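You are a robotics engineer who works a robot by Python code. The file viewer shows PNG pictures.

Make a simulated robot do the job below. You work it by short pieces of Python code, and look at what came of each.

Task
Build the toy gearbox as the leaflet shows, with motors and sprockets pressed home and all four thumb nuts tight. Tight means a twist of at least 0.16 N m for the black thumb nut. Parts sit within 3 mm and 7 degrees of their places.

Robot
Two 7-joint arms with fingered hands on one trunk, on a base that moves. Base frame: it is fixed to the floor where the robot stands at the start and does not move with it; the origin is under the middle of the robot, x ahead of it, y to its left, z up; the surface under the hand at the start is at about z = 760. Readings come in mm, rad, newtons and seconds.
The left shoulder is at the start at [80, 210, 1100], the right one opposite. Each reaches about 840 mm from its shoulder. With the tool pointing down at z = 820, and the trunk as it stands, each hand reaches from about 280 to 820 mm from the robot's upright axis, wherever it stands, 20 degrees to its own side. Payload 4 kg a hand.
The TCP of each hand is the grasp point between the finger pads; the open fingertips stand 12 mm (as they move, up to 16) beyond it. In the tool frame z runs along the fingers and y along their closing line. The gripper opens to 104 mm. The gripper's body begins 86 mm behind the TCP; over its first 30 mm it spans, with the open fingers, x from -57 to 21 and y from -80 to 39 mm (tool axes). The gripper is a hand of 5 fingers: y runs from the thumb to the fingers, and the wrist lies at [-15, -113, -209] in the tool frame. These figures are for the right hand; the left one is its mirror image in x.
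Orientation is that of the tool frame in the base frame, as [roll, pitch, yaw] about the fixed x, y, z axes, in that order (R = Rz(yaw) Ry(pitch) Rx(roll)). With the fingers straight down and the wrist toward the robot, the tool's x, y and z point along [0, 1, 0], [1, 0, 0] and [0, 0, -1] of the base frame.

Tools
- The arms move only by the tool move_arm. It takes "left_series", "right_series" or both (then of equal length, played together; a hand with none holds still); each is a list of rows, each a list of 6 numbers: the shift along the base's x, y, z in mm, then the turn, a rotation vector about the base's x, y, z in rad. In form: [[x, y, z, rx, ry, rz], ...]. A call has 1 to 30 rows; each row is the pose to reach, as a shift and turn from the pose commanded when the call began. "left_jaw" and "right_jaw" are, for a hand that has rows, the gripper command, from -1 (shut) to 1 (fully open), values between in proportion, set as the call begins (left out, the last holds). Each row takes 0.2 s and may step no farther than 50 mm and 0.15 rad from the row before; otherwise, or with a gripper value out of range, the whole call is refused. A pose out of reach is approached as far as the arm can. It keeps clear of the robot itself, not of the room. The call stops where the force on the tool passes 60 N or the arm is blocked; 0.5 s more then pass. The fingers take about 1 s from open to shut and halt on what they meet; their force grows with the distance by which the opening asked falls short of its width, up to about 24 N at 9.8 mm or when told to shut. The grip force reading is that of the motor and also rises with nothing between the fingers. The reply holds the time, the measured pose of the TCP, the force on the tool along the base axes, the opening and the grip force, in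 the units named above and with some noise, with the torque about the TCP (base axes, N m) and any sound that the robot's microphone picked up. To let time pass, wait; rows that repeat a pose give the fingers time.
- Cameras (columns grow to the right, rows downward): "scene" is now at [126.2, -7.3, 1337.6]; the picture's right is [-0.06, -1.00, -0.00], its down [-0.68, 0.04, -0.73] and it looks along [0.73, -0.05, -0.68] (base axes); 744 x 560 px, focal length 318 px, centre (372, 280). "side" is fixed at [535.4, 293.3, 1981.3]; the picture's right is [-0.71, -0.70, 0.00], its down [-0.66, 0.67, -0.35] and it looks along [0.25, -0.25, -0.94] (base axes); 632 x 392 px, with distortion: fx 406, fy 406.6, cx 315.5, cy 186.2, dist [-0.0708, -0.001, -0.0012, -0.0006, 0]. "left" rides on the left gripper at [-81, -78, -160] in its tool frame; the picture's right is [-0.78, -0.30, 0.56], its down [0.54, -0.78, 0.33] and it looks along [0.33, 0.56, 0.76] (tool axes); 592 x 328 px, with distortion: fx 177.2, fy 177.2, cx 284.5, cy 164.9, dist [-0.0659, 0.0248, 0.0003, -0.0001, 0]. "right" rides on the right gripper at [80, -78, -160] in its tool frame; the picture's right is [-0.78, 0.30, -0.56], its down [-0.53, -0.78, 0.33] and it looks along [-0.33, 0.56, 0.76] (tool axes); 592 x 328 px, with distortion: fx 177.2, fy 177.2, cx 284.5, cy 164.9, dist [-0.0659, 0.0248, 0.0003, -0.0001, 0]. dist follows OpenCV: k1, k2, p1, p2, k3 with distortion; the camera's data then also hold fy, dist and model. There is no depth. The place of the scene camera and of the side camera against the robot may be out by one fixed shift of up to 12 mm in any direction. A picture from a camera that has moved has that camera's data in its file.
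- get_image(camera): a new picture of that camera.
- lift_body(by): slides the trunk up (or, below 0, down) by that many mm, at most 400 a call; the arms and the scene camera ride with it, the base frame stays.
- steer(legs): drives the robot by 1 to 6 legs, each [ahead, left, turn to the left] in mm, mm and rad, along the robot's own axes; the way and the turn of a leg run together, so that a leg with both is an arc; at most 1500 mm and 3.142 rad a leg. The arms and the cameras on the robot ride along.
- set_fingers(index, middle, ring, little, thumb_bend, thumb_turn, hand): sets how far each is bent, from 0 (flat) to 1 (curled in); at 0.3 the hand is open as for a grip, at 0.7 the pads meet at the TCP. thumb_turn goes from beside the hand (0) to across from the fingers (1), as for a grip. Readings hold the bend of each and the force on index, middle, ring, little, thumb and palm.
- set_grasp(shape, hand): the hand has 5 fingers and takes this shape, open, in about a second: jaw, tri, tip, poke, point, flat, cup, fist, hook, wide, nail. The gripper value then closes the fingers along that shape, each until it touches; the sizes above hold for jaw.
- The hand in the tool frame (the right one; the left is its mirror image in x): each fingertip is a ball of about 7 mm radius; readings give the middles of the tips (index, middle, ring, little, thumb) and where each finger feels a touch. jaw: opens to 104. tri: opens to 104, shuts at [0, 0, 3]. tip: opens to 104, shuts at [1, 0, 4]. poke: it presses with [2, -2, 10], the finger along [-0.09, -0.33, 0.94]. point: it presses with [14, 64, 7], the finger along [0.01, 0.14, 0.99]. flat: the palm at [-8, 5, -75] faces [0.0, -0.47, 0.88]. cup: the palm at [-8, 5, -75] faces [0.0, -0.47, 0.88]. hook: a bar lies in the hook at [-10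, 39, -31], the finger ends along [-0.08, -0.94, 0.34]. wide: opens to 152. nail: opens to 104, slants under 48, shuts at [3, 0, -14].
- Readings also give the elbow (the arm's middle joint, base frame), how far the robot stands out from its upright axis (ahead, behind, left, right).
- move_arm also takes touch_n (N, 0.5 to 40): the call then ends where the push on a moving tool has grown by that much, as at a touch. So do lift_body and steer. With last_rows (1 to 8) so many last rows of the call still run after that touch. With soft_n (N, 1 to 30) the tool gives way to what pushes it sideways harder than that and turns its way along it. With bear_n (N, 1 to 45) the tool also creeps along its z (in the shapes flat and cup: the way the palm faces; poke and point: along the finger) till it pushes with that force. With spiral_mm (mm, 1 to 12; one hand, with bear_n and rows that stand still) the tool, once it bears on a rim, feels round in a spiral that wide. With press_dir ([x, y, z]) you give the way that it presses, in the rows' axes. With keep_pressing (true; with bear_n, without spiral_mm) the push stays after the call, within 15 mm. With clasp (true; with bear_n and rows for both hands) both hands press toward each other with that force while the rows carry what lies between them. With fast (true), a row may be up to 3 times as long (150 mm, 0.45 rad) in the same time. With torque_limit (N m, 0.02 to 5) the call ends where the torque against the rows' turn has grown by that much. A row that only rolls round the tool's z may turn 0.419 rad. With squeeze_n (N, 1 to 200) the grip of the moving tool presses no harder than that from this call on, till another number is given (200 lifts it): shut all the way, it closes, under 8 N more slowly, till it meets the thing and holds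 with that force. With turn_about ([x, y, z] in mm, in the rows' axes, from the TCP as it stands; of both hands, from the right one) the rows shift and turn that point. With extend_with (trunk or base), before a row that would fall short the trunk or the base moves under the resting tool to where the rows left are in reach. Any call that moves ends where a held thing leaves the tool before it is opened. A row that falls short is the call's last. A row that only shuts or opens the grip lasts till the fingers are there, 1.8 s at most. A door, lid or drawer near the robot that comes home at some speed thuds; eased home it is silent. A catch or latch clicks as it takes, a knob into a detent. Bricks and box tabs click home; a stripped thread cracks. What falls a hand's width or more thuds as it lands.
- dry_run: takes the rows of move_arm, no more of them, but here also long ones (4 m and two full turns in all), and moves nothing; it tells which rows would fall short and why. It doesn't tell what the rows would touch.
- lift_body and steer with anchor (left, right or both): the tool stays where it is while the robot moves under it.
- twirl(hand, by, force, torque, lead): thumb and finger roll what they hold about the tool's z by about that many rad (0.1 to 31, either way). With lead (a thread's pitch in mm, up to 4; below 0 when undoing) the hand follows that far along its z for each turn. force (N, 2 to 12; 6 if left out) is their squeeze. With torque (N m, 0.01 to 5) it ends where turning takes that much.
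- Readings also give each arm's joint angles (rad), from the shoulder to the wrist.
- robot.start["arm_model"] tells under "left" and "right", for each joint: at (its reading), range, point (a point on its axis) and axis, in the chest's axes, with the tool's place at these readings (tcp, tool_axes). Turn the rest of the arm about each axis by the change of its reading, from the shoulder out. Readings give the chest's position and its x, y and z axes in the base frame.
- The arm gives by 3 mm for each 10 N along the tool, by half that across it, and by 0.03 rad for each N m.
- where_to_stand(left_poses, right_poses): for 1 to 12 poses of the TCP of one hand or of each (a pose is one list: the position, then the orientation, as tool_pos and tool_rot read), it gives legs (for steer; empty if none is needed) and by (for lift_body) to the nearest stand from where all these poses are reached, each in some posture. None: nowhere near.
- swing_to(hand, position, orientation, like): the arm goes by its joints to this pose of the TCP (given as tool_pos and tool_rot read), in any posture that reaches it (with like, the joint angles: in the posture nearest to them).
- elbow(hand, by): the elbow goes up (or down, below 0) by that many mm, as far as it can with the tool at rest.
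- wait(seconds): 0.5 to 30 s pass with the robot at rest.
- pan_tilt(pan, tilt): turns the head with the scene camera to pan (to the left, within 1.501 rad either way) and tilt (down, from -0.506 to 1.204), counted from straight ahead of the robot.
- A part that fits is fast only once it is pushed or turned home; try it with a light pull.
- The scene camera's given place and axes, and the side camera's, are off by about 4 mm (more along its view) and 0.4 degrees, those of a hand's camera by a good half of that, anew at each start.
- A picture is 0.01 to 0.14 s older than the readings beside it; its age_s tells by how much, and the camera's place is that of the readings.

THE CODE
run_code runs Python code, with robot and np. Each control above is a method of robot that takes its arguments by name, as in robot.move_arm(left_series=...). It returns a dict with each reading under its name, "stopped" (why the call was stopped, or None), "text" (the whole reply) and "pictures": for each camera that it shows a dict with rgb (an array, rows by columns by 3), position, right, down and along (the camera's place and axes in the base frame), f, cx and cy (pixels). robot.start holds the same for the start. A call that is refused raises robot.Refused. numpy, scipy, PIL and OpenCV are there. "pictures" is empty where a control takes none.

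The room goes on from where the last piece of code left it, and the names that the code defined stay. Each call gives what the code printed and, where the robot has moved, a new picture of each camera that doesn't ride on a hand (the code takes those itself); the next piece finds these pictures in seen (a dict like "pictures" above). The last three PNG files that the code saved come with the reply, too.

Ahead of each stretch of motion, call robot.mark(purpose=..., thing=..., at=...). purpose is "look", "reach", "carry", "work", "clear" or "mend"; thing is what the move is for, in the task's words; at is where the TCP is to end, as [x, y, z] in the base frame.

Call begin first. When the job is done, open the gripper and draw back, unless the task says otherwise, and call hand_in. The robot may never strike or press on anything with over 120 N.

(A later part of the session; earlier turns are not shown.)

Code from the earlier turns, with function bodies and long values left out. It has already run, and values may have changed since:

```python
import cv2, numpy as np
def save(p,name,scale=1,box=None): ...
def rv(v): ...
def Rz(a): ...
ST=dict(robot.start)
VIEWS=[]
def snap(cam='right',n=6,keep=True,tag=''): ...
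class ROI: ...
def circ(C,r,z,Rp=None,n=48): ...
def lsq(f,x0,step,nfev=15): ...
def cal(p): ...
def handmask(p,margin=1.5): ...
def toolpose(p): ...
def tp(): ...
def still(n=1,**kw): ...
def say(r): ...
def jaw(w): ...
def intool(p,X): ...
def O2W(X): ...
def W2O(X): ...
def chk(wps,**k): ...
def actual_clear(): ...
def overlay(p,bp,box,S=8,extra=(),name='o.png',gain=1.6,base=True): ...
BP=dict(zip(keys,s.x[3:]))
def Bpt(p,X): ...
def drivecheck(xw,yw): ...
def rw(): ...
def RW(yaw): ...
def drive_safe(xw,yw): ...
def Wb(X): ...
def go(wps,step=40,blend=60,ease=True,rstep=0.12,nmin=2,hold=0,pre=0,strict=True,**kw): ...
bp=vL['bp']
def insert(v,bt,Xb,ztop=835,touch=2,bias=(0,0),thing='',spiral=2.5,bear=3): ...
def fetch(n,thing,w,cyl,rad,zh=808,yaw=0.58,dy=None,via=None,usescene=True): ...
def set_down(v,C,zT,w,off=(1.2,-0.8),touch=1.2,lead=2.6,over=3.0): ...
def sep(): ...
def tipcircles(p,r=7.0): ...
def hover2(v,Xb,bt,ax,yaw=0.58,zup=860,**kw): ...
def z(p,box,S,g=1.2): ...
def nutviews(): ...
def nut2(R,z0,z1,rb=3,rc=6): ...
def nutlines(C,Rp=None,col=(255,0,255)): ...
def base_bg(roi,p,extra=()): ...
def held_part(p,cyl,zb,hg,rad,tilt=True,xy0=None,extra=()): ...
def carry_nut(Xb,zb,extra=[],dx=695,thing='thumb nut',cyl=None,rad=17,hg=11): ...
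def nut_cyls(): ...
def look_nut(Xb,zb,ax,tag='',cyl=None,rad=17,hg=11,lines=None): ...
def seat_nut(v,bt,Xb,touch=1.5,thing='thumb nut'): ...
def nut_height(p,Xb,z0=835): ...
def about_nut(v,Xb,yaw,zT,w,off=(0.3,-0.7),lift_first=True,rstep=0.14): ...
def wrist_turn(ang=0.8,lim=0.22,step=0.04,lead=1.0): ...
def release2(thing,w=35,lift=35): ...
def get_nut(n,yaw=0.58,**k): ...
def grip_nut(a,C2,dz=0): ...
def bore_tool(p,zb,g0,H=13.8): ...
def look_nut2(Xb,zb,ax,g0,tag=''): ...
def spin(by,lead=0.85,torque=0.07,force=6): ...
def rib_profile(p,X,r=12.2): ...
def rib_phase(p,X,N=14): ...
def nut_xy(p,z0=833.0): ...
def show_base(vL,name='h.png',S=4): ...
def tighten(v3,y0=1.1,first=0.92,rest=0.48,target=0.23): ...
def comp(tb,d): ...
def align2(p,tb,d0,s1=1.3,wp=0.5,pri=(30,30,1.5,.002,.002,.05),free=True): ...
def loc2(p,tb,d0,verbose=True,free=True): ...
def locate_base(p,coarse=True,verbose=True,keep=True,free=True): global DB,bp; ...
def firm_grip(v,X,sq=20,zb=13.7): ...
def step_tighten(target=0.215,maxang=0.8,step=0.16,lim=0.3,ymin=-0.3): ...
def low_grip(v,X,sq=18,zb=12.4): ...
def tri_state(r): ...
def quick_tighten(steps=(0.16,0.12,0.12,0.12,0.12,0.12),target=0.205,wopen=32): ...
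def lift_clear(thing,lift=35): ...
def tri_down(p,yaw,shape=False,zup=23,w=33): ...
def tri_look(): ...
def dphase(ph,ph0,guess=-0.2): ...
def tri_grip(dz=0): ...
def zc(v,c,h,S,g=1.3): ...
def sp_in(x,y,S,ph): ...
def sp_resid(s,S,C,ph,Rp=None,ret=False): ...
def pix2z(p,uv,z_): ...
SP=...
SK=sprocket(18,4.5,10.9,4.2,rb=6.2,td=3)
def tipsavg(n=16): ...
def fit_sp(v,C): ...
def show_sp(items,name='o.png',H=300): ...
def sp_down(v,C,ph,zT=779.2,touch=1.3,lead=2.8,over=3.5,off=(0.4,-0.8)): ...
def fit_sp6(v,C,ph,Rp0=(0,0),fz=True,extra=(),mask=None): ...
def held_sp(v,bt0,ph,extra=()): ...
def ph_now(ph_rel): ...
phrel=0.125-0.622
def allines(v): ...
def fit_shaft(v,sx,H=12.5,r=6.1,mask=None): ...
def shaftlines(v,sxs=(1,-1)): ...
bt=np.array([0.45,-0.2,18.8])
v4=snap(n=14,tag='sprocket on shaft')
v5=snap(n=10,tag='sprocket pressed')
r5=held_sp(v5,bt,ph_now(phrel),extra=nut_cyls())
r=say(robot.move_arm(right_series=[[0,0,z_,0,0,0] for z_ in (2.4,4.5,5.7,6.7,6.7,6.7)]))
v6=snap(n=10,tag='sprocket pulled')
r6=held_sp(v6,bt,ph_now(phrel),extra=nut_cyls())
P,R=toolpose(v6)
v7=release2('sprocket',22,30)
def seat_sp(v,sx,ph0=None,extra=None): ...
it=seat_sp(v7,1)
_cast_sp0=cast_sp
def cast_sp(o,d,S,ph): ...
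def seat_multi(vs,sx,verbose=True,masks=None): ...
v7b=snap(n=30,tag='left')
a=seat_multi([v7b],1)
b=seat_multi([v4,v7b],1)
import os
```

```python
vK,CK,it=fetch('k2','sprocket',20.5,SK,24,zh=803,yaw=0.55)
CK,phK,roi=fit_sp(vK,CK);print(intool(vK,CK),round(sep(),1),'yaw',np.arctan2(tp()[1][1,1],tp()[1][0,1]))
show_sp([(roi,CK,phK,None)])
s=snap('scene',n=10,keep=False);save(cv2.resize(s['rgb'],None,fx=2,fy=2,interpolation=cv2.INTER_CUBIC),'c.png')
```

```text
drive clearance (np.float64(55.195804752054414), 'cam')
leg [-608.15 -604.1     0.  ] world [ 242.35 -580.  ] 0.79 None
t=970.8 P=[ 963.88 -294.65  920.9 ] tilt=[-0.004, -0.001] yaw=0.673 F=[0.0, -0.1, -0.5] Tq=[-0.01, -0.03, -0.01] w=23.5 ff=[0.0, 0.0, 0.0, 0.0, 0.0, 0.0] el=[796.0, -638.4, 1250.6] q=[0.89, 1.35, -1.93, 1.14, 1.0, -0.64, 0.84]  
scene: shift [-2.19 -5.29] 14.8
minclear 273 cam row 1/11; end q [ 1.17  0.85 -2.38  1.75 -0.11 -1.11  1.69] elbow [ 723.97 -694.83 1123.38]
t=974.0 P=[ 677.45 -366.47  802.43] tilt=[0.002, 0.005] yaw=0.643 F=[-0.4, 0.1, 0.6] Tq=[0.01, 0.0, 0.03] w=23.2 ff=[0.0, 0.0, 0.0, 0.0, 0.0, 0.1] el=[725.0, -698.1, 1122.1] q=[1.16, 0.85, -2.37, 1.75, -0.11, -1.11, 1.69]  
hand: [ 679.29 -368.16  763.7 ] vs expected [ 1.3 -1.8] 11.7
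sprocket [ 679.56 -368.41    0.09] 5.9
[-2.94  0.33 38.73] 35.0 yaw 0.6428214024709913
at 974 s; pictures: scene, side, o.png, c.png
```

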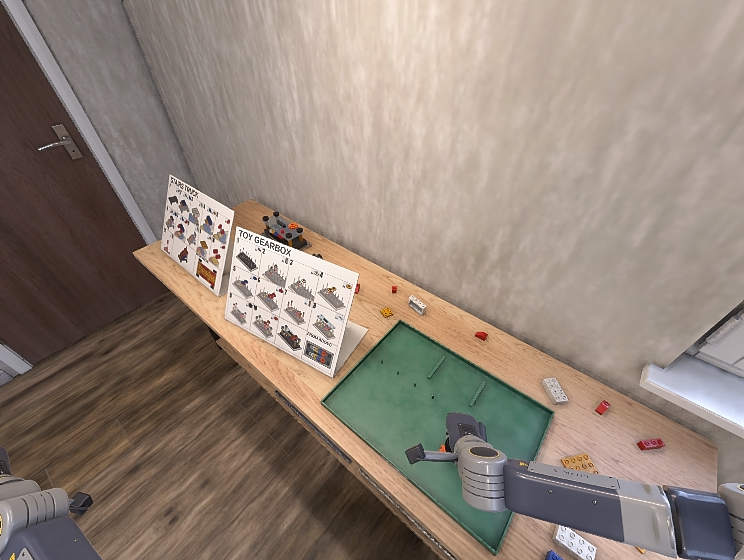

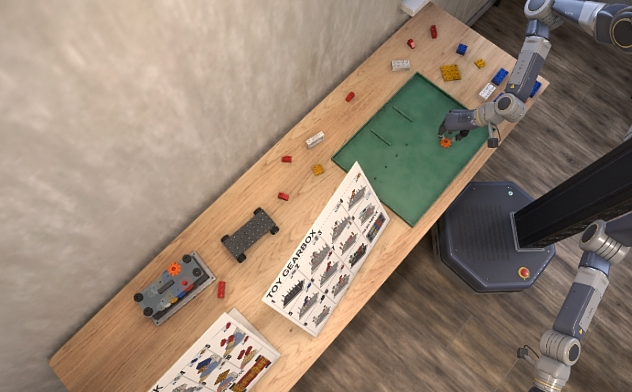

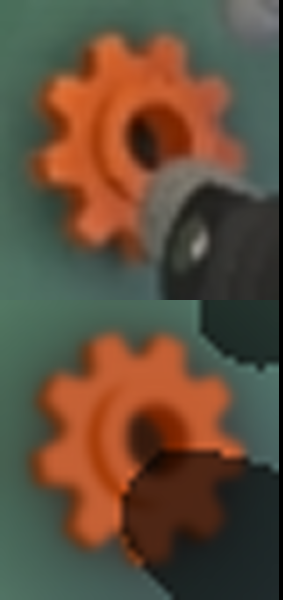

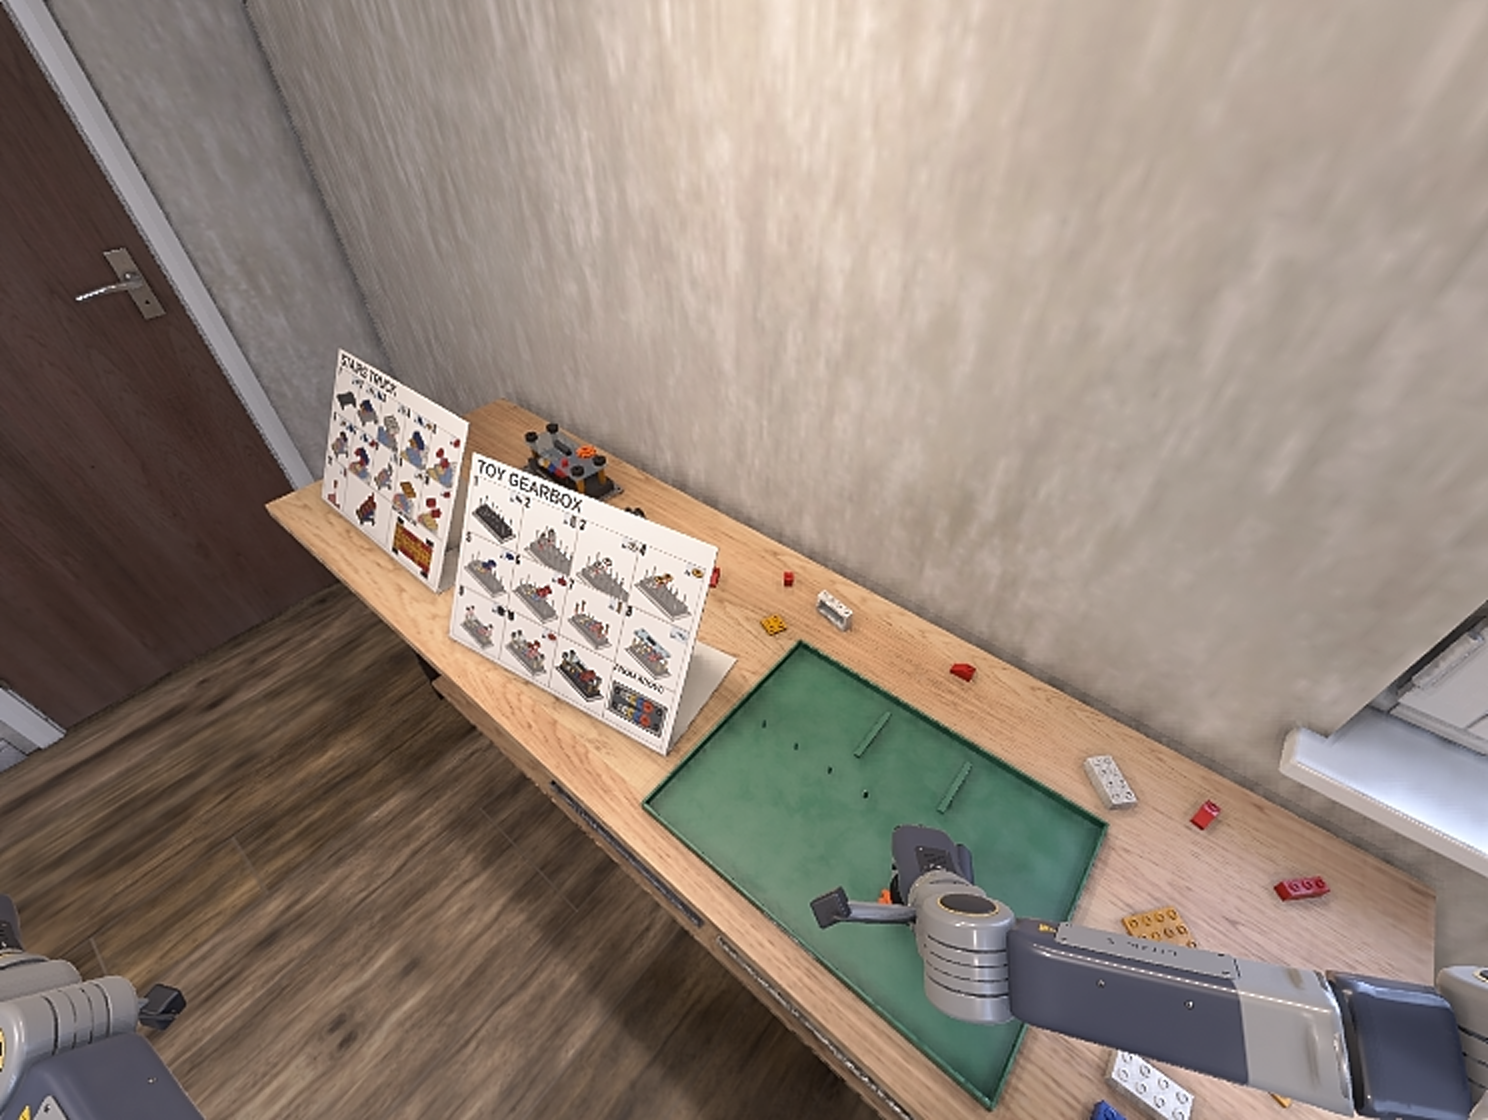

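```python
aK=set_down(vK,CK,782.0,None,off=(0.6,-0.3),touch=1.3,lead=2.6,over=4.0);F0=ST['right_force'][2];print(ST['right_finger forces'])
C2,ph2,roi=fit_sp(aK,CK);t=intool(aK,C2);print('in tool',t)
assert abs(t[0]-0.5)<1.6 and abs(t[1])<2.0 and 780.3<tp()[0][2]<783.8
ff=ST['right_finger forces'];dz=-0.8 if ff[0]+ff[4]<1.5 else -0.2
r=say(robot.move_arm(right_series=[[0,0,dz,0,0,0]]*3,right_jaw=-1,squeeze_n=9));print(ST['right_fingertips'][0],ST['right_fingertips'][4],round(sep(),1),r.get('right_touch'))
hK=snap(n=10,tag='held');C3,ph3,roi=fit_sp(hK,C2);print('in tool',intool(hK,C3),toolpose(hK)[0]);fit_sp6(hK,C3,ph3,fz=False)
overlay(hK,bp,(235,150,335,250),9,extra=tipcircles(hK)+[(circ(C3,17,8.5),(0,255,0))],name='a.png',gain=1.3,base=False);
```

```text
t=976.4 P=[ 681.   -367.87  781.17] tilt=[0.002, 0.005] yaw=0.643 F=[0.7, -0.6, 1.8] Tq=[0.0, -0.04, -0.02] w=21.3 ff=[4.0, 0.0, 0.1, 0.0, 3.5, 0.0] el=[719.8, -694.5, 1117.8] q=[1.15, 0.83, -2.4, 1.67, -0.14, -1.06, 1.73] STOP:stopped in row 9 (right hand): the force on the tool changed by as much as was asked; the commanded pose now lies on the row's line, as far along as the tool got stopped in row 9 (right hand): the force on the tool changed by as much as was asked; the commanded pose now lies on the row's line, as far along as the tool got
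[0.9, 15.5, 4.9] [-0.1, -16.2, 2.7]
[4.0, 0.0, 0.1, 0.0, 3.5, 0.0]
sprocket [ 681.17 -366.19    0.1 ] 6.2
in tool [ 1.19  1.06 17.48]
t=977.5 P=[ 680.89 -367.8   781.16] tilt=[0.002, 0.006] yaw=0.643 F=[-0.7, 0.2, 0.8] Tq=[-0.01, -0.03, 0.03] w=20.6 ff=[3.9, 0.0, 0.1, 0.1, 3.6, 0.1] el=[719.8, -694.5, 1117.8] q=[1.15, 0.83, -2.4, 1.68, -0.14, -1.06, 1.73]  
[0.9, 15.5, 4.9] [-0.1, -16.2, 2.7] 31.7 [[2.6, 16.1, 10.6], None, None, None, [1.2, -14.3, 8.7]]
sprocket [ 681.12 -366.19    0.09] 6.0
in tool [ 1.09  1.05 17.47] [ 680.89 -367.79  781.16]
fit [ 680.92 -366.2     0.09    0.01    0.04] rms 5.3 bottom in tool [ 1.35  0.77 17.47] axis tool [-0.03  0.03 -1.  ]
at 978 s; pictures: scene, side, a.png
```

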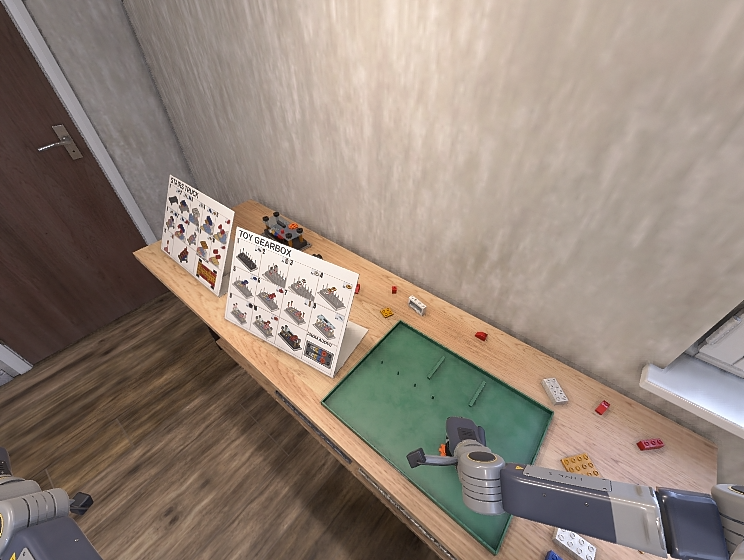

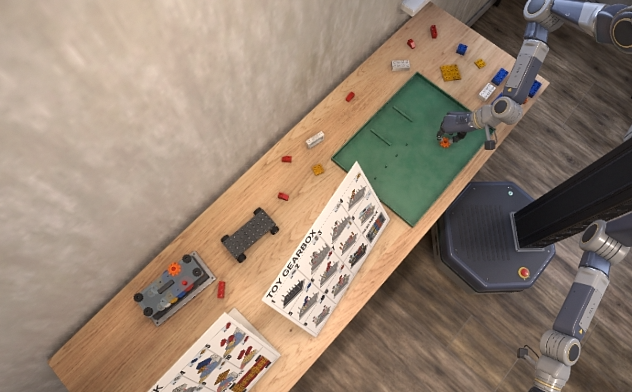

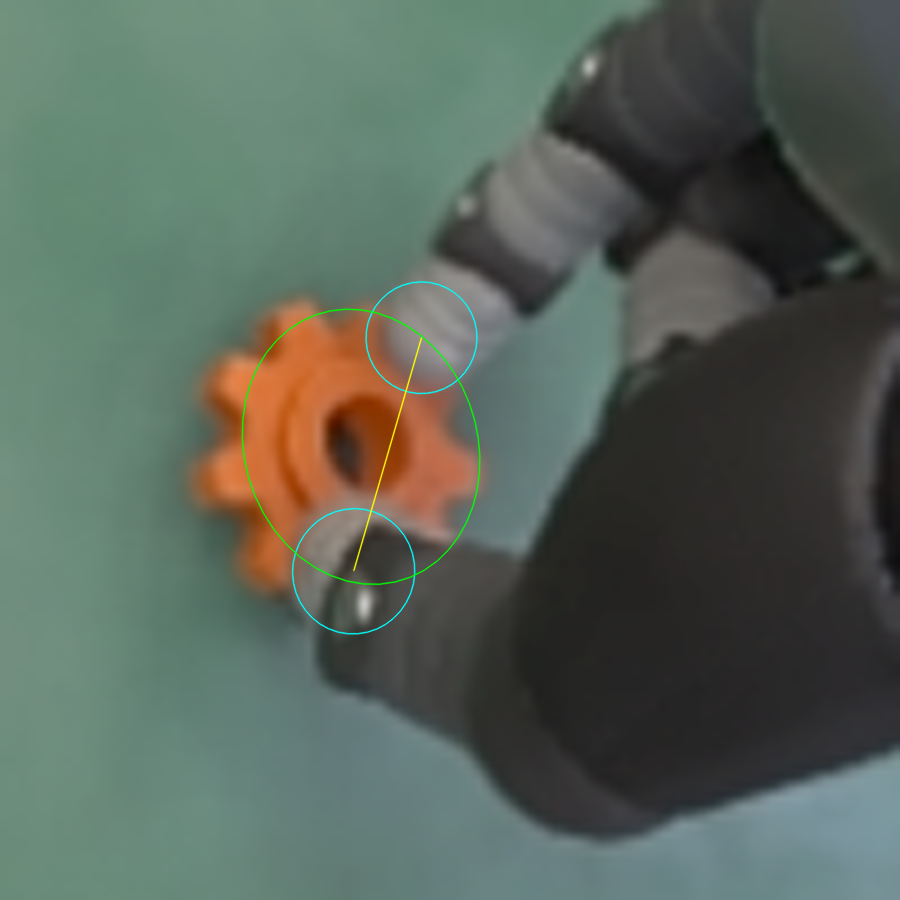

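```python
print([l for l in ST['text'].split('\n') if l.startswith('right') or not l.startswith('left')])
r=say(still(4,right_jaw=-1,squeeze_n=10));print(ST['right_fingertips'][0],ST['right_fingertips'][4],round(sep(),1),r.get('right_touch'),ST['right_bend'],ST['right_grip_force'])
```

```text
['time: 977.5', 'right_tool_pos: [680.5, -366.9, 780.4]', 'right_tool_rot: [3.136, -0.004, 2.214]', 'right_force: [-0.7, 0.2, 0.8]', 'right_mean force: [0.17, 0.17, 2.17]', 'right_wrist_torque: [-0.01, -0.03, 0.03]', 'right_gripper_width: 20.6', 'right_grip_force: 6.0', 'right_shape: tip', 'right_bend: [0.63, 1.0, 1.0, 1.0, 0.63, 1.0]', 'right_finger forces: [3.9, 0.0, 0.1, 0.1, 3.6, 0.1]', 'right_fingertips: [[0.9, 15.5, 4.9], [-8.0, -3.6, -59.4], [-24.9, -4.4, -65.0], [-37.3, -6.7, -70.5], [-0.1, -16.2, 2.7]]', 'right_touch: [[2.6, 16.1, 10.6], -, -, -, [1.2, -14.3, 8.7]]', 'right_joint angles: [1.15, 0.831, -2.398, 1.676, -0.145, -1.058, 1.73]', 'right_elbow: [719.8, -694.5, 1117.8]', "right joints allow a turn about the tool's z of: [2.443, -5.934]", 'trunk travel left (down, up): [-684.0, 156.0]', 'robot x, y, heading: [291.8, -545.6, 0.883]', 'stands out: [431.0, 270.0, 718.0, 495.0]', 'chest position: [289.4, -542.4, 1310.4]', 'chest axes: [[0.6392, 0.769, -0.0014], [-0.769, 0.6392, -0.0002], [0.0007, 0.0012, 1.0]]', 'head pan, tilt: [-0.063, 0.749]']
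t=978.8 P=[ 681.   -367.93  781.18] tilt=[0.002, 0.006] yaw=0.643 F=[0.1, 0.4, 2.8] Tq=[0.01, -0.04, -0.02] w=20.6 ff=[3.7, 0.0, 0.0, 0.0, 3.1, 0.1] el=[719.8, -694.5, 1117.8] q=[1.15, 0.83, -2.4, 1.67, -0.14, -1.06, 1.73]  
[0.9, 15.5, 4.9] [-0.1, -16.2, 2.7] 31.7 [[3.0, 16.6, 10.7], None, None, None, [2.1, -12.2, 7.8]] [0.63, 1.0, 1.0, 1.0, 0.62, 1.0] 5.5
at 979 s; pictures: scene, side
```

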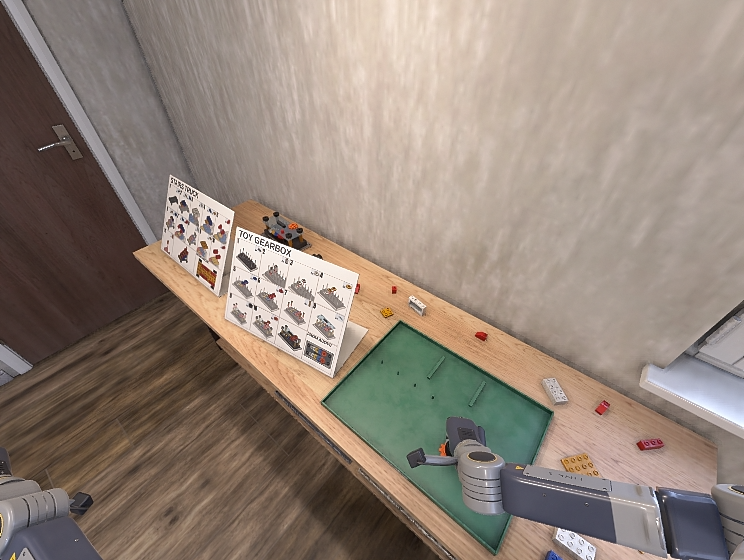

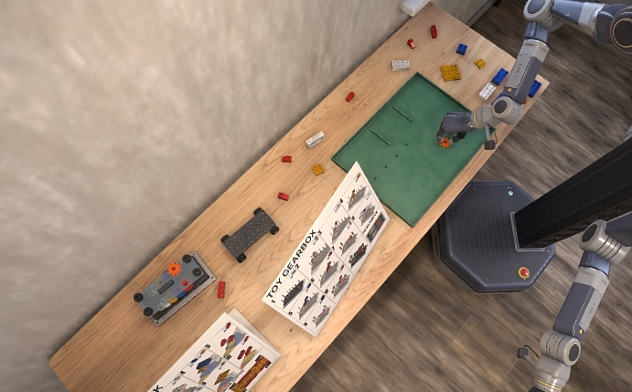

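```python
robot.mark(purpose='mend',thing='sprocket',at=list(tp()[0]+[0,0,1]))
P,R=tp();d=R@np.array([0.6,0.6,0]);d[2]=1.1
r=say(robot.move_arm(right_series=[list(map(float,np.r_[d,0,0,0]))]*2,right_jaw=jaw(24.5)));print(ST['right_fingertips'][0],ST['right_fingertips'][4],round(sep(),1),r.get('right_touch'))
aK=snap(n=8,tag='pre');C2,ph2,roi=fit_sp(aK,C3);print('in tool',intool(aK,C2),toolpose(aK)[0])
```

```text
t=979.7 P=[ 681.21 -366.93  782.55] tilt=[0.001, 0.006] yaw=0.642 F=[0.3, -0.1, -0.5] Tq=[0.03, 0.0, 0.01] w=24.9 ff=[0.1, 0.0, 0.0, 0.0, 0.0, 0.1] el=[720.1, -691.8, 1118.9] q=[1.15, 0.83, -2.4, 1.68, -0.14, -1.06, 1.73]  
[-0.1, 19.6, 4.1] [0.2, -21.0, 3.1] 40.6 None
sprocket [ 682.15 -364.91    0.07] 7.1
in tool [ 0.98  1.87 18.86] [ 681.21 -366.93  782.55]
at 980 s; pictures: scene, side
```

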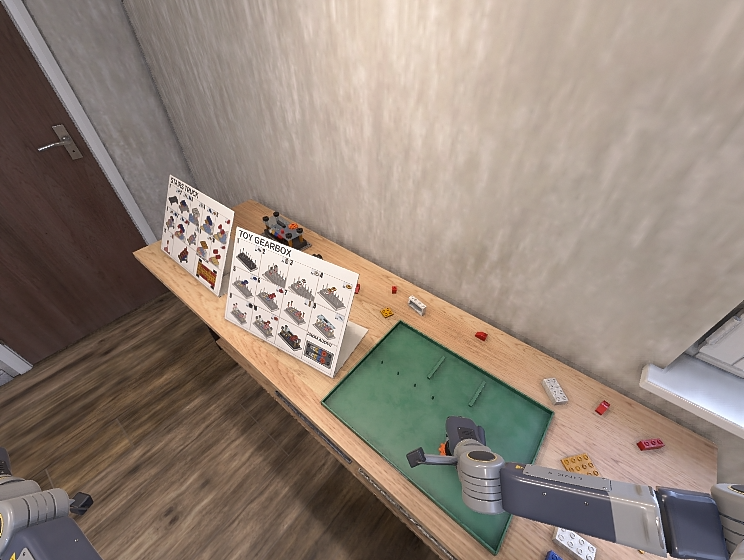

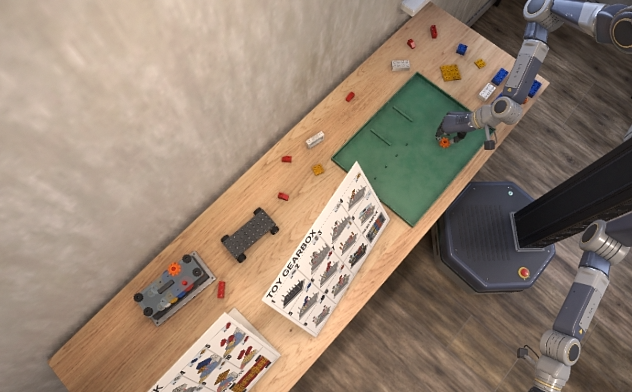

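```python
P,R=tp();d=R@np.array([0.3,0.8,0]);d[2]=-0.6
r=say(robot.move_arm(right_series=[list(map(float,np.r_[d,0,0,0]))]*4,right_jaw=-1,squeeze_n=9));print(ST['right_fingertips'][0],ST['right_fingertips'][4],round(sep(),1),r.get('right_touch'),ST['right_grip_force'])
hK=snap(n=10,tag='held');C3,ph3,roi=fit_sp(hK,C2);print('in tool',intool(hK,C3),toolpose(hK)[0]);fit_sp6(hK,C3,ph3,fz=False)
overlay(hK,bp,(235,150,335,250),9,extra=tipcircles(hK)+[(circ(C3,17,8.5),(0,255,0))],name='a.png',gain=1.3,base=False);
```

```text
t=981.0 P=[ 681.31 -365.69  782.6 ] tilt=[0.002, 0.006] yaw=0.643 F=[0.6, 0.5, 1.6] Tq=[0.0, 0.0, -0.02] w=15.1 ff=[6.8, 0.0, 0.1, 0.0, 6.4, 0.0] el=[718.8, -691.8, 1116.4] q=[1.14, 0.83, -2.39, 1.67, -0.14, -1.06, 1.72]  
[-0.3, 17.5, 3.8] [-0.1, -13.4, 2.9] 30.9 [[2.5, 18.4, 11.9], None, None, None, [1.6, -12.3, 9.3]] 9.6
sprocket [ 683.13 -363.57    0.09] 6.4
in tool [ 0.54  2.62 18.92] [ 681.31 -365.68  782.61]
fit [ 683.07 -363.69    0.08   -0.01    0.04] rms 5.2 bottom in tool [ 0.54  2.34 18.92] axis tool [-0.01  0.04 -1.  ]
at 981 s; pictures: scene, side, a.png
```

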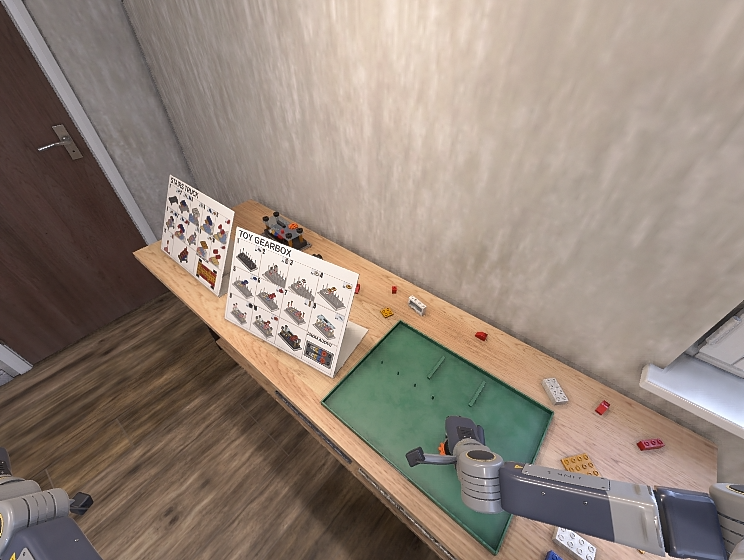

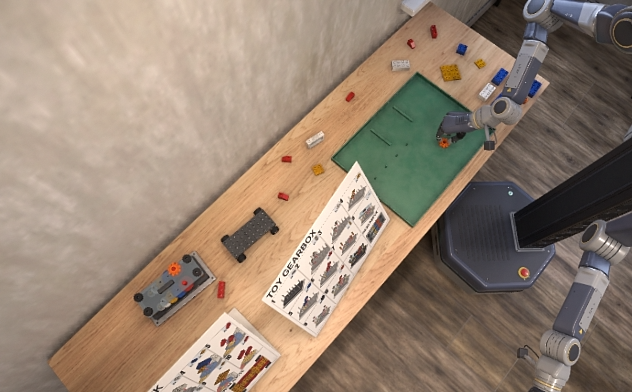

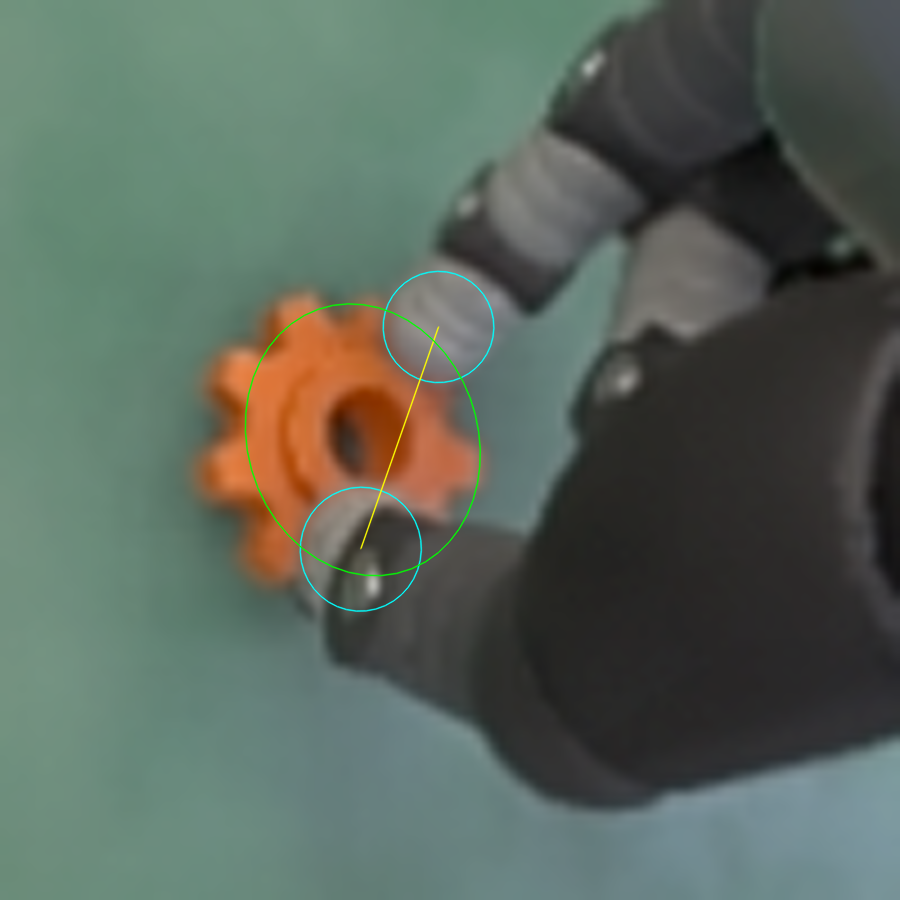

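```python
XK=[-25,BP['y3'],837];T=Wb(XK);robot.mark(purpose='carry',thing='sprocket',at=list(W2O([T[0],T[1],853])))
r=say(robot.move_arm(right_series=[[0,0,z_,0,0,0] for z_ in (2,7,17,32,42)]));print(ST['right_fingertips'][0],ST['right_fingertips'][4],round(sep(),1),r.get('right_touch'))
lK=snap(n=10,tag='lifted');P,R=toolpose(lK);Cf,phf,Rp,roi=fit_sp6(lK,P+R@np.array([0.5,2.3,18.8]),0.085,fz=False)
save(np.hstack([z(v,(245,165,315,240),9) for v in (hK,lK)]),'a.png')
```

```text
t=982.5 P=[ 682.92 -367.18  825.21] tilt=[0.002, 0.006] yaw=0.643 F=[0.8, 0.1, -0.2] Tq=[0.01, 0.02, 0.02] w=15.6 ff=[4.0, 0.0, 0.0, 0.0, 3.7, 0.1] el=[732.2, -699.8, 1131.1] q=[1.17, 0.89, -2.35, 1.82, -0.07, -1.14, 1.66]  
[-0.3, 17.5, 3.8] [-0.1, -13.4, 2.9] 30.9 [[2.2, 16.6, 10.8], None, None, None, [0.8, -11.4, 7.9]]
fit [ 684.72 -365.15    0.06   -0.04    0.07] rms 4.8 bottom in tool [ 0.53  2.21 18.79] axis tool [-0.01  0.08 -1.  ]
at 982 s; pictures: scene, side, a.png
```

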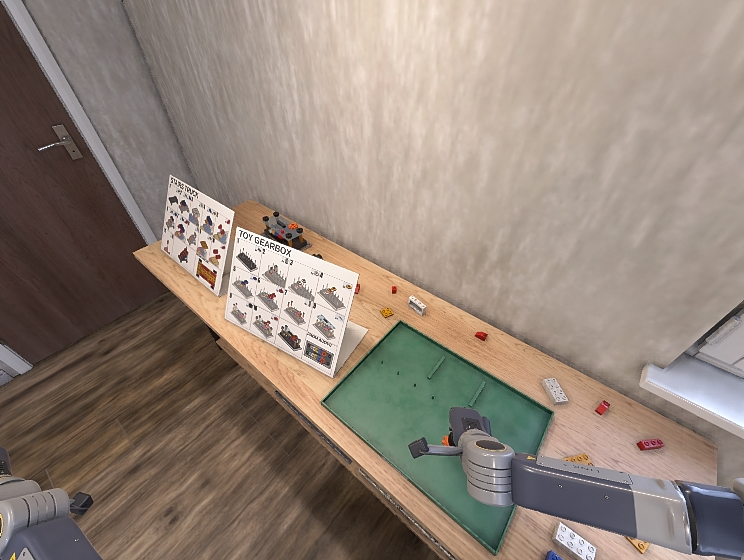

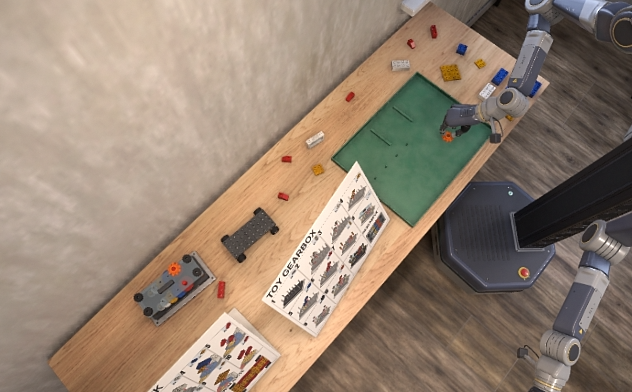

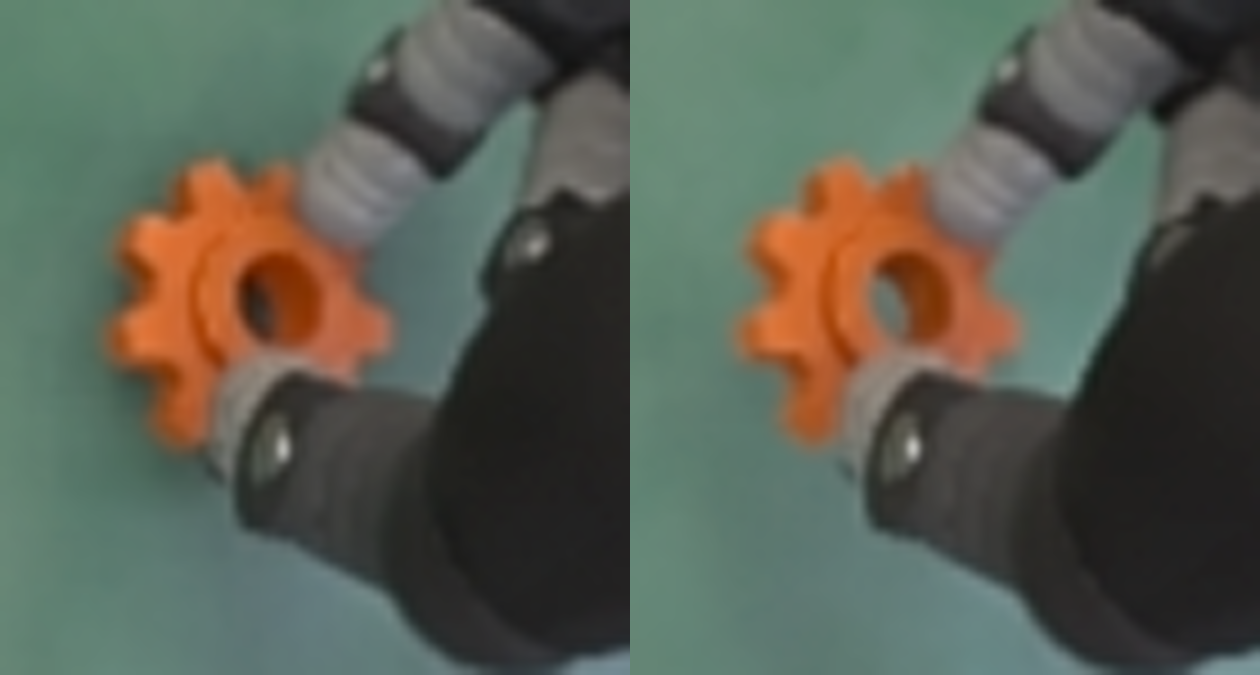

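```python
phrel=0.07-0.643
P,R=tp();E=W2O(np.r_[rw()[:2]+[680,185],915]);wps=[(np.r_[P[:2]+0.55*(E-P)[:2],848],None),(E,RW(0.55))]
s=chk(wps,blend=50,step=30);print(s);assert float(s.split()[1])>25
print('drive',drivecheck(245,Wb(XK)[1]-180))
r=say(go(wps,blend=50,step=30,pre=1));print(ST['right_fingertips'][0],ST['right_fingertips'][4],r.get('right_touch'))
v0=snap(n=12,tag='sprocket carried');r0=held_sp(v0,[0.5,2.2,18.8],ph_now(phrel))
save(np.hstack([z(v,(245,165,315,240),9) for v in (lK,v0)]),'a.png');print('drive',drivecheck(245,Wb(XK)[1]-180))
```

```text
minclear 266 cam row 9/12; end q [ 0.88  1.39 -2.03  1.17  0.96 -0.61  1.  ] elbow [ 796.33 -633.51 1265.23]
drive (np.float64(-42.236931539403955), 'hand')
t=986.1 P=[ 949.68 -296.4   912.77] tilt=[-0.0, 0.001] yaw=0.642 F=[0.5, 1.1, -0.9] Tq=[0.02, -0.01, 0.0] w=15.6 ff=[3.9, 0.0, 0.1, 0.0, 3.4, 0.1] el=[795.9, -637.1, 1262.1] q=[0.88, 1.38, -2.0, 1.2, 0.93, -0.64, 1.01]  
[-0.3, 17.5, 3.8] [-0.1, -13.4, 2.9] [[2.8, 18.0, 11.9], None, None, None, [2.0, -11.9, 8.0]]
fit [ 951.07 -294.55    0.06   -0.06    0.04] rms 7.8 bottom in tool [ 0.54  1.89 18.79] axis tool [ 0.02  0.07 -1.  ]
drive (np.float64(43.536565506666236), 'cam')
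at 986 s; pictures: scene, side, a.png
```

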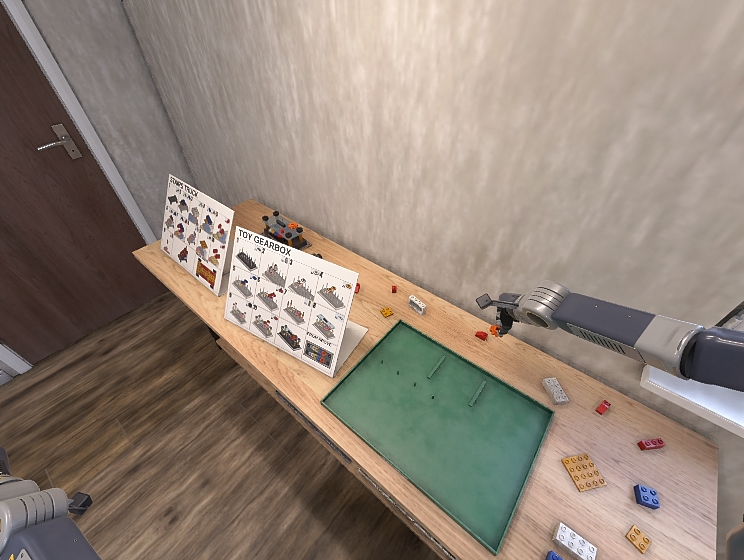

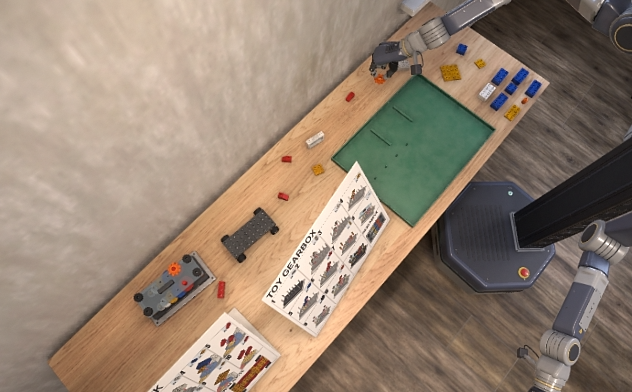

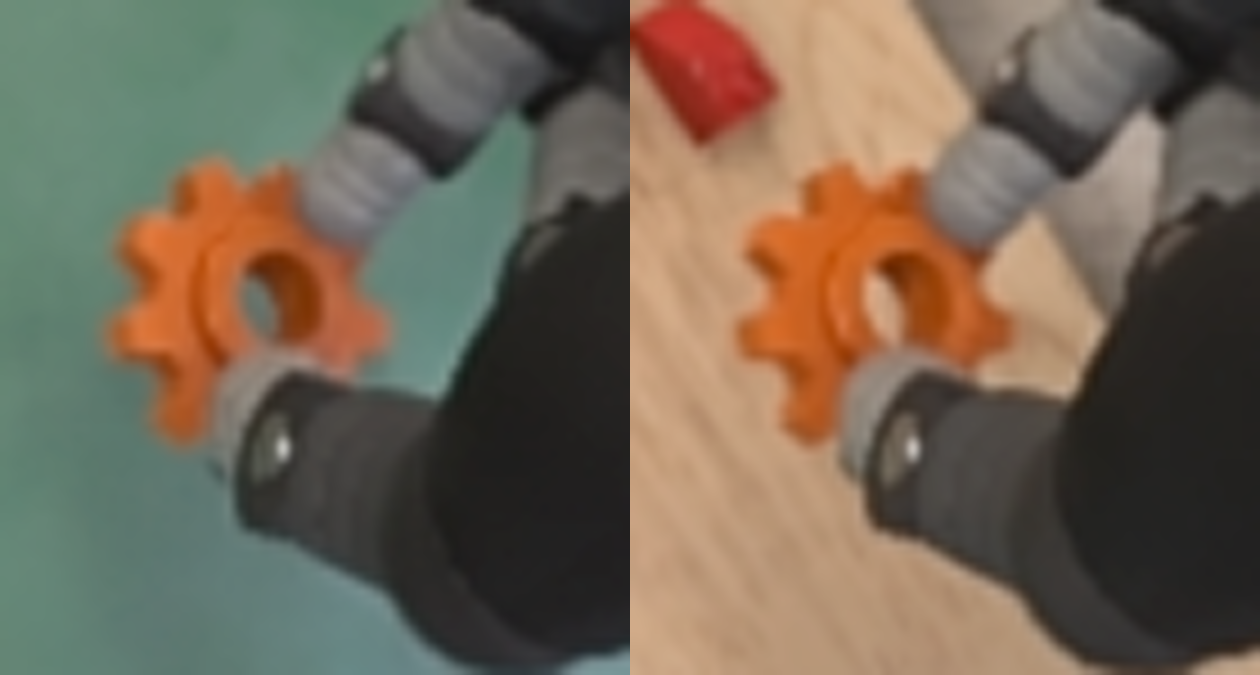

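```python
T=Wb(XK);r=drive_safe(245,T[1]-180);print(ST['right_fingertips'][0],ST['right_fingertips'][4],r.get('right_touch'));assert min(ST['right_finger forces'][0],ST['right_finger forces'][4])>1.5
v1=snap(n=14,tag='base sprocket');locate_base(v1);ex=nut_cyls()+[(25,BP['y3'],18,837,842,[],230)];r1=held_sp(v1,r0[0],ph_now(phrel),extra=ex);show_sp([r0[3],r1[3]])
bt=np.array([0.5,2.05,18.6]);assert np.linalg.norm(r1[0][:2]-bt[:2])<1.2
ax=np.array([0.01,0.025,-1.])
hover2(v1,[-25,BP['y3'],851.5],bt,ax,yaw=0.5,zup=868)
v2=snap(n=14,tag='sprocket hover');locate_base(v2);r2=held_sp(v2,bt,ph_now(phrel),extra=ex)
P,R=toolpose(v2);print('err',Bpt(v2,[-25,BP['y3'],845.5])-(P+R@bt))
im1=overlay(v1,bp,(200,160,320,250),6,extra=shaftlines(v1),name=None,base=False)
im2=overlay(v2,bp,(220,150,340,240),6,extra=shaftlines(v2)+[(circ(P+R@bt,6.2,0),(255,0,255))],name=None,base=False)
save(np.vstack([np.hstack([im1,im2]),np.hstack([z(v1,(200,160,320,250),6,1.6),z(v2,(220,150,340,240),6,1.6)])]),'a.png')
```

```text
drive clearance (np.float64(43.536565506666236), 'cam')
leg [605.89 608.67   0.  ] world [242.57 273.97] 0.791 None
t=990.8 P=[868.75 548.2  913.7 ] tilt=[0.005, -0.006] yaw=0.649 F=[0.7, -1.3, 0.7] Tq=[0.04, 0.01, -0.01] w=15.6 ff=[3.9, 0.1, 0.0, 0.0, 3.5, 0.0] el=[717.0, 207.2, 1261.1] q=[0.88, 1.38, -2.0, 1.2, 0.93, -0.64, 1.01]  
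[-0.3, 17.5, 3.8] [-0.1, -13.4, 2.9] [[3.1, 18.0, 11.8], None, None, None, [1.1, -12.5, 7.6]]
base sprocket | gearbox on table [-9.313, -7.147, -0.107] dz -0.51 tilt [ 1.39 -1.19] corr 0.882 0.975 4050
fit [869.78 549.75   0.11   0.04   0.04] rms 7.4 bottom in tool [ 1.    1.72 18.78] axis tool [-0.07  0.01 -1.  ]
minclear 30 wr row 4/5; end q [ 0.9   1.24 -2.02  1.24  0.63 -0.66  1.26] elbow [ 708.29  202.42 1220.07]
t=992.6 P=[835.66 545.5  870.15] tilt=[0.013, 0.024] yaw=0.603 F=[-0.7, -0.1, 0.8] Tq=[0.0, 0.01, 0.01] w=15.7 ff=[3.9, 0.0, 0.1, 0.0, 3.4, 0.1] el=[707.8, 198.8, 1222.4] q=[0.91, 1.25, -2.02, 1.26, 0.63, -0.67, 1.26]  
{'up': 142, 'fore': 48, 'wr': 31, 'hand': 51, 'cam': 34}
sprocket hover | gearbox on table [-9.588, -7.14, -0.107] dz 0.1 tilt [ 0.26 -0.67] corr 0.929 0.957 4050
fit [836.96 547.61   0.04   0.04   0.06] rms 10.9 bottom in tool [ 1.05  1.68 18.59] axis tool [-0.05  0.05 -1.  ]
err [-0.09 -0.89 -6.04]
at 993 s; pictures: scene, side, o.png, a.png
```

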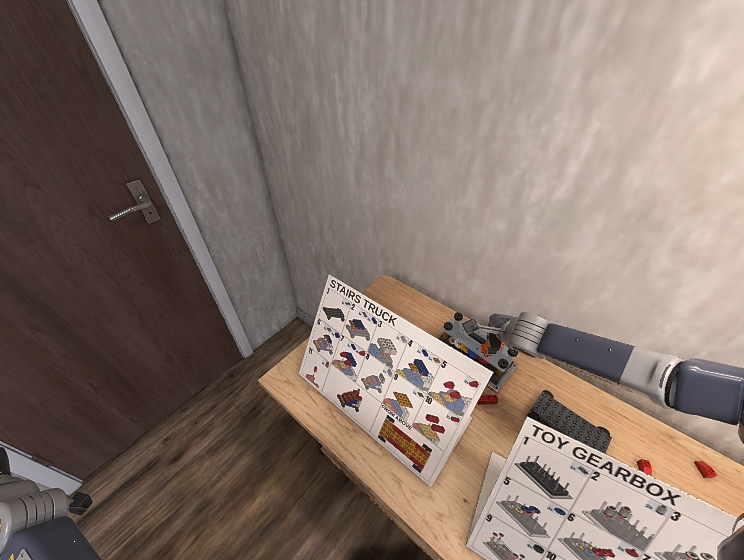

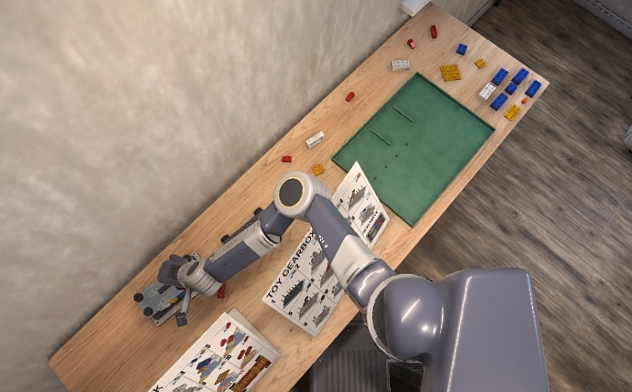

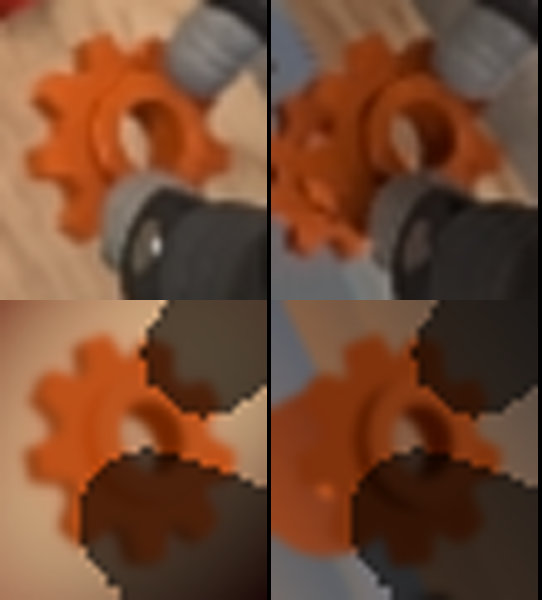

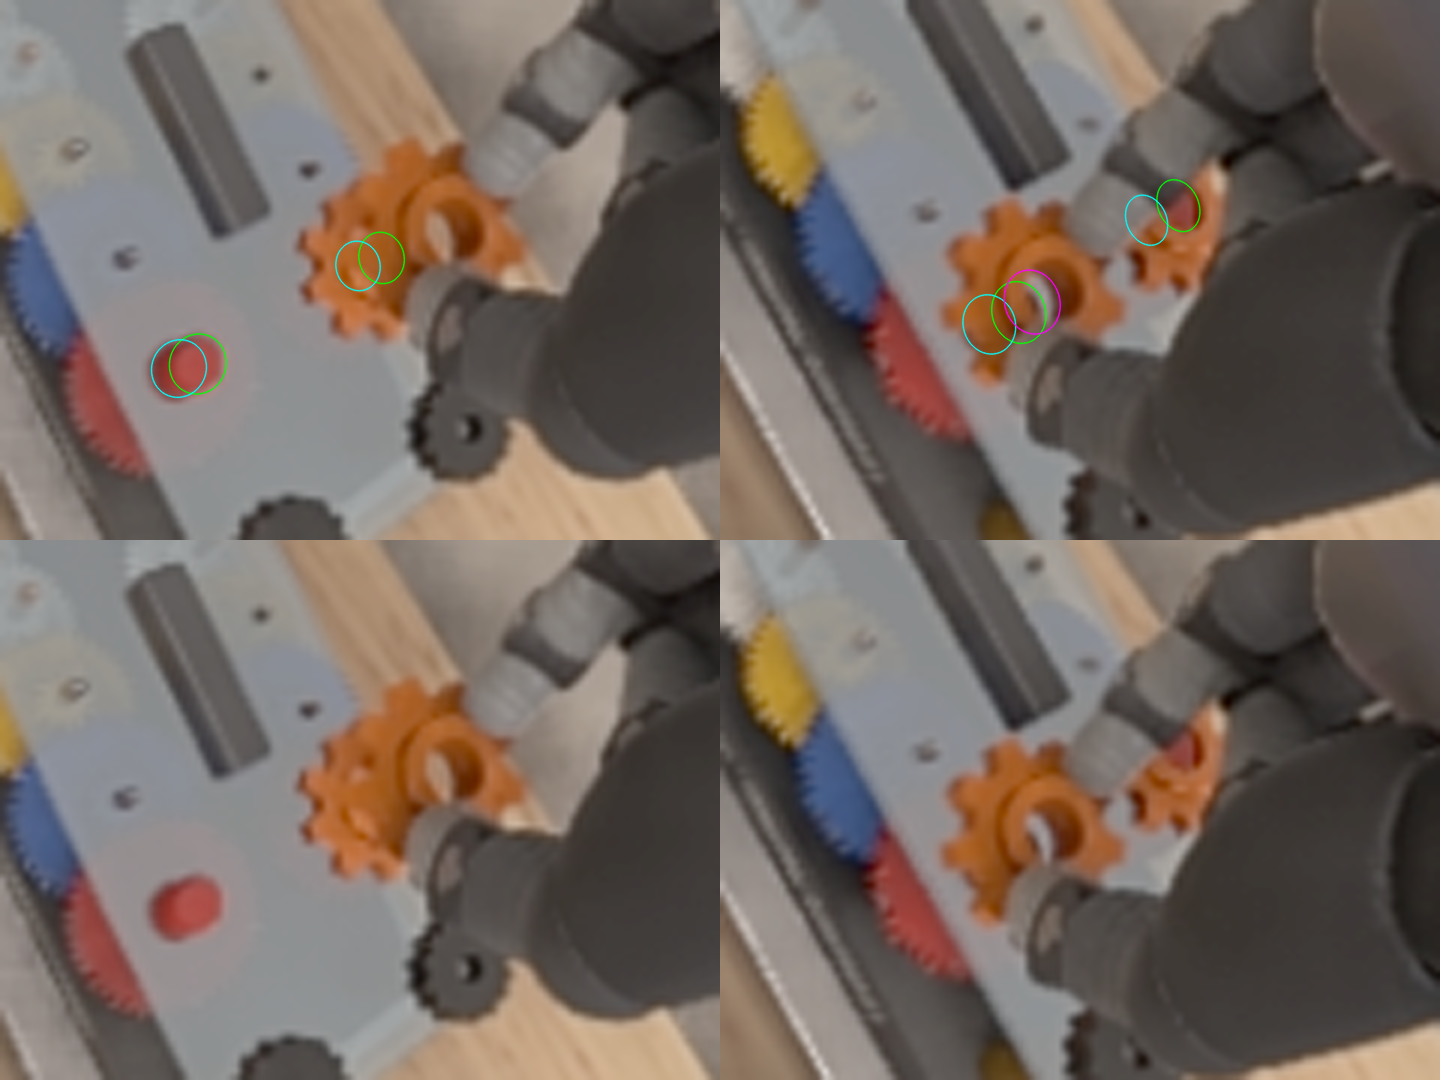

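```python
bt=np.array([0.75,1.85,18.6]);XS=[-24.85,-38.9,836]
P,R=tp();print(chk([(P-[0,0,20],R)]))
insert(v2,bt,XS,ztop=845.5,touch=1.6,thing='sprocket',spiral=0)
v3=snap(n=14,tag='sprocket on shaft');locate_base(v3);r3=held_sp(v3,bt,ph_now(phrel),extra=ex)
P,R=toolpose(v3);print('err',Bpt(v3,[-25,-38.6,845.5])-(P+R@r3[0]),ST['right_fingertips'][0],ST['right_fingertips'][4],ST['right_touch'],actual_clear())
save(np.hstack([z(v,(235,165,315,230),9,1.6) for v in (v2,v3)]),'a.png')
```

```text
minclear 22 wr row 2/3; end q [ 0.89  1.2  -2.03  1.18  0.6  -0.63  1.27] elbow [ 704.25  207.96 1208.27]
t=994.6 P=[835.86 543.82 862.74] tilt=[0.014, 0.024] yaw=0.603 F=[-0.4, 0.0, -0.2] Tq=[0.01, 0.0, -0.01] w=15.2 ff=[4.6, 0.0, 0.1, 0.0, 4.4, 0.0] el=[708.7, 201.0, 1215.2] q=[0.91, 1.23, -2.02, 1.24, 0.61, -0.66, 1.26] STOP:stopped in row 7 (right hand): the force on the tool changed by as much as was asked; the commanded pose now lies on the row's line, as far along as the tool got stopped in row 7 (right hand): the force on the tool changed by as much as was asked; the commanded pose now lies on the row's line, as far along as the tool got
depth below tip 1.4 of 9.5
sprocket on shaft | gearbox on table [-9.652, -7.301, -0.108] dz 0.0 tilt [-0.72 -1.92] corr 0.93 0.955 4050
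fit [837.55 546.12   0.04  -0.02   0.05] rms 9.0 bottom in tool [ 0.78  1.98 18.6 ] axis tool [-0.    0.08 -1.  ]
err [-0.8   0.64  1.28] [-0.3, 17.5, 3.8] [-0.1, -13.4, 2.9] [[2.5, 18.1, 11.4], None, None, None, [1.8, -11.7, 8.6]] {'up': 136, 'fore': 44, 'wr': 27, 'hand': 47, 'cam': 34}
at 995 s; pictures: scene, side, a.png
```

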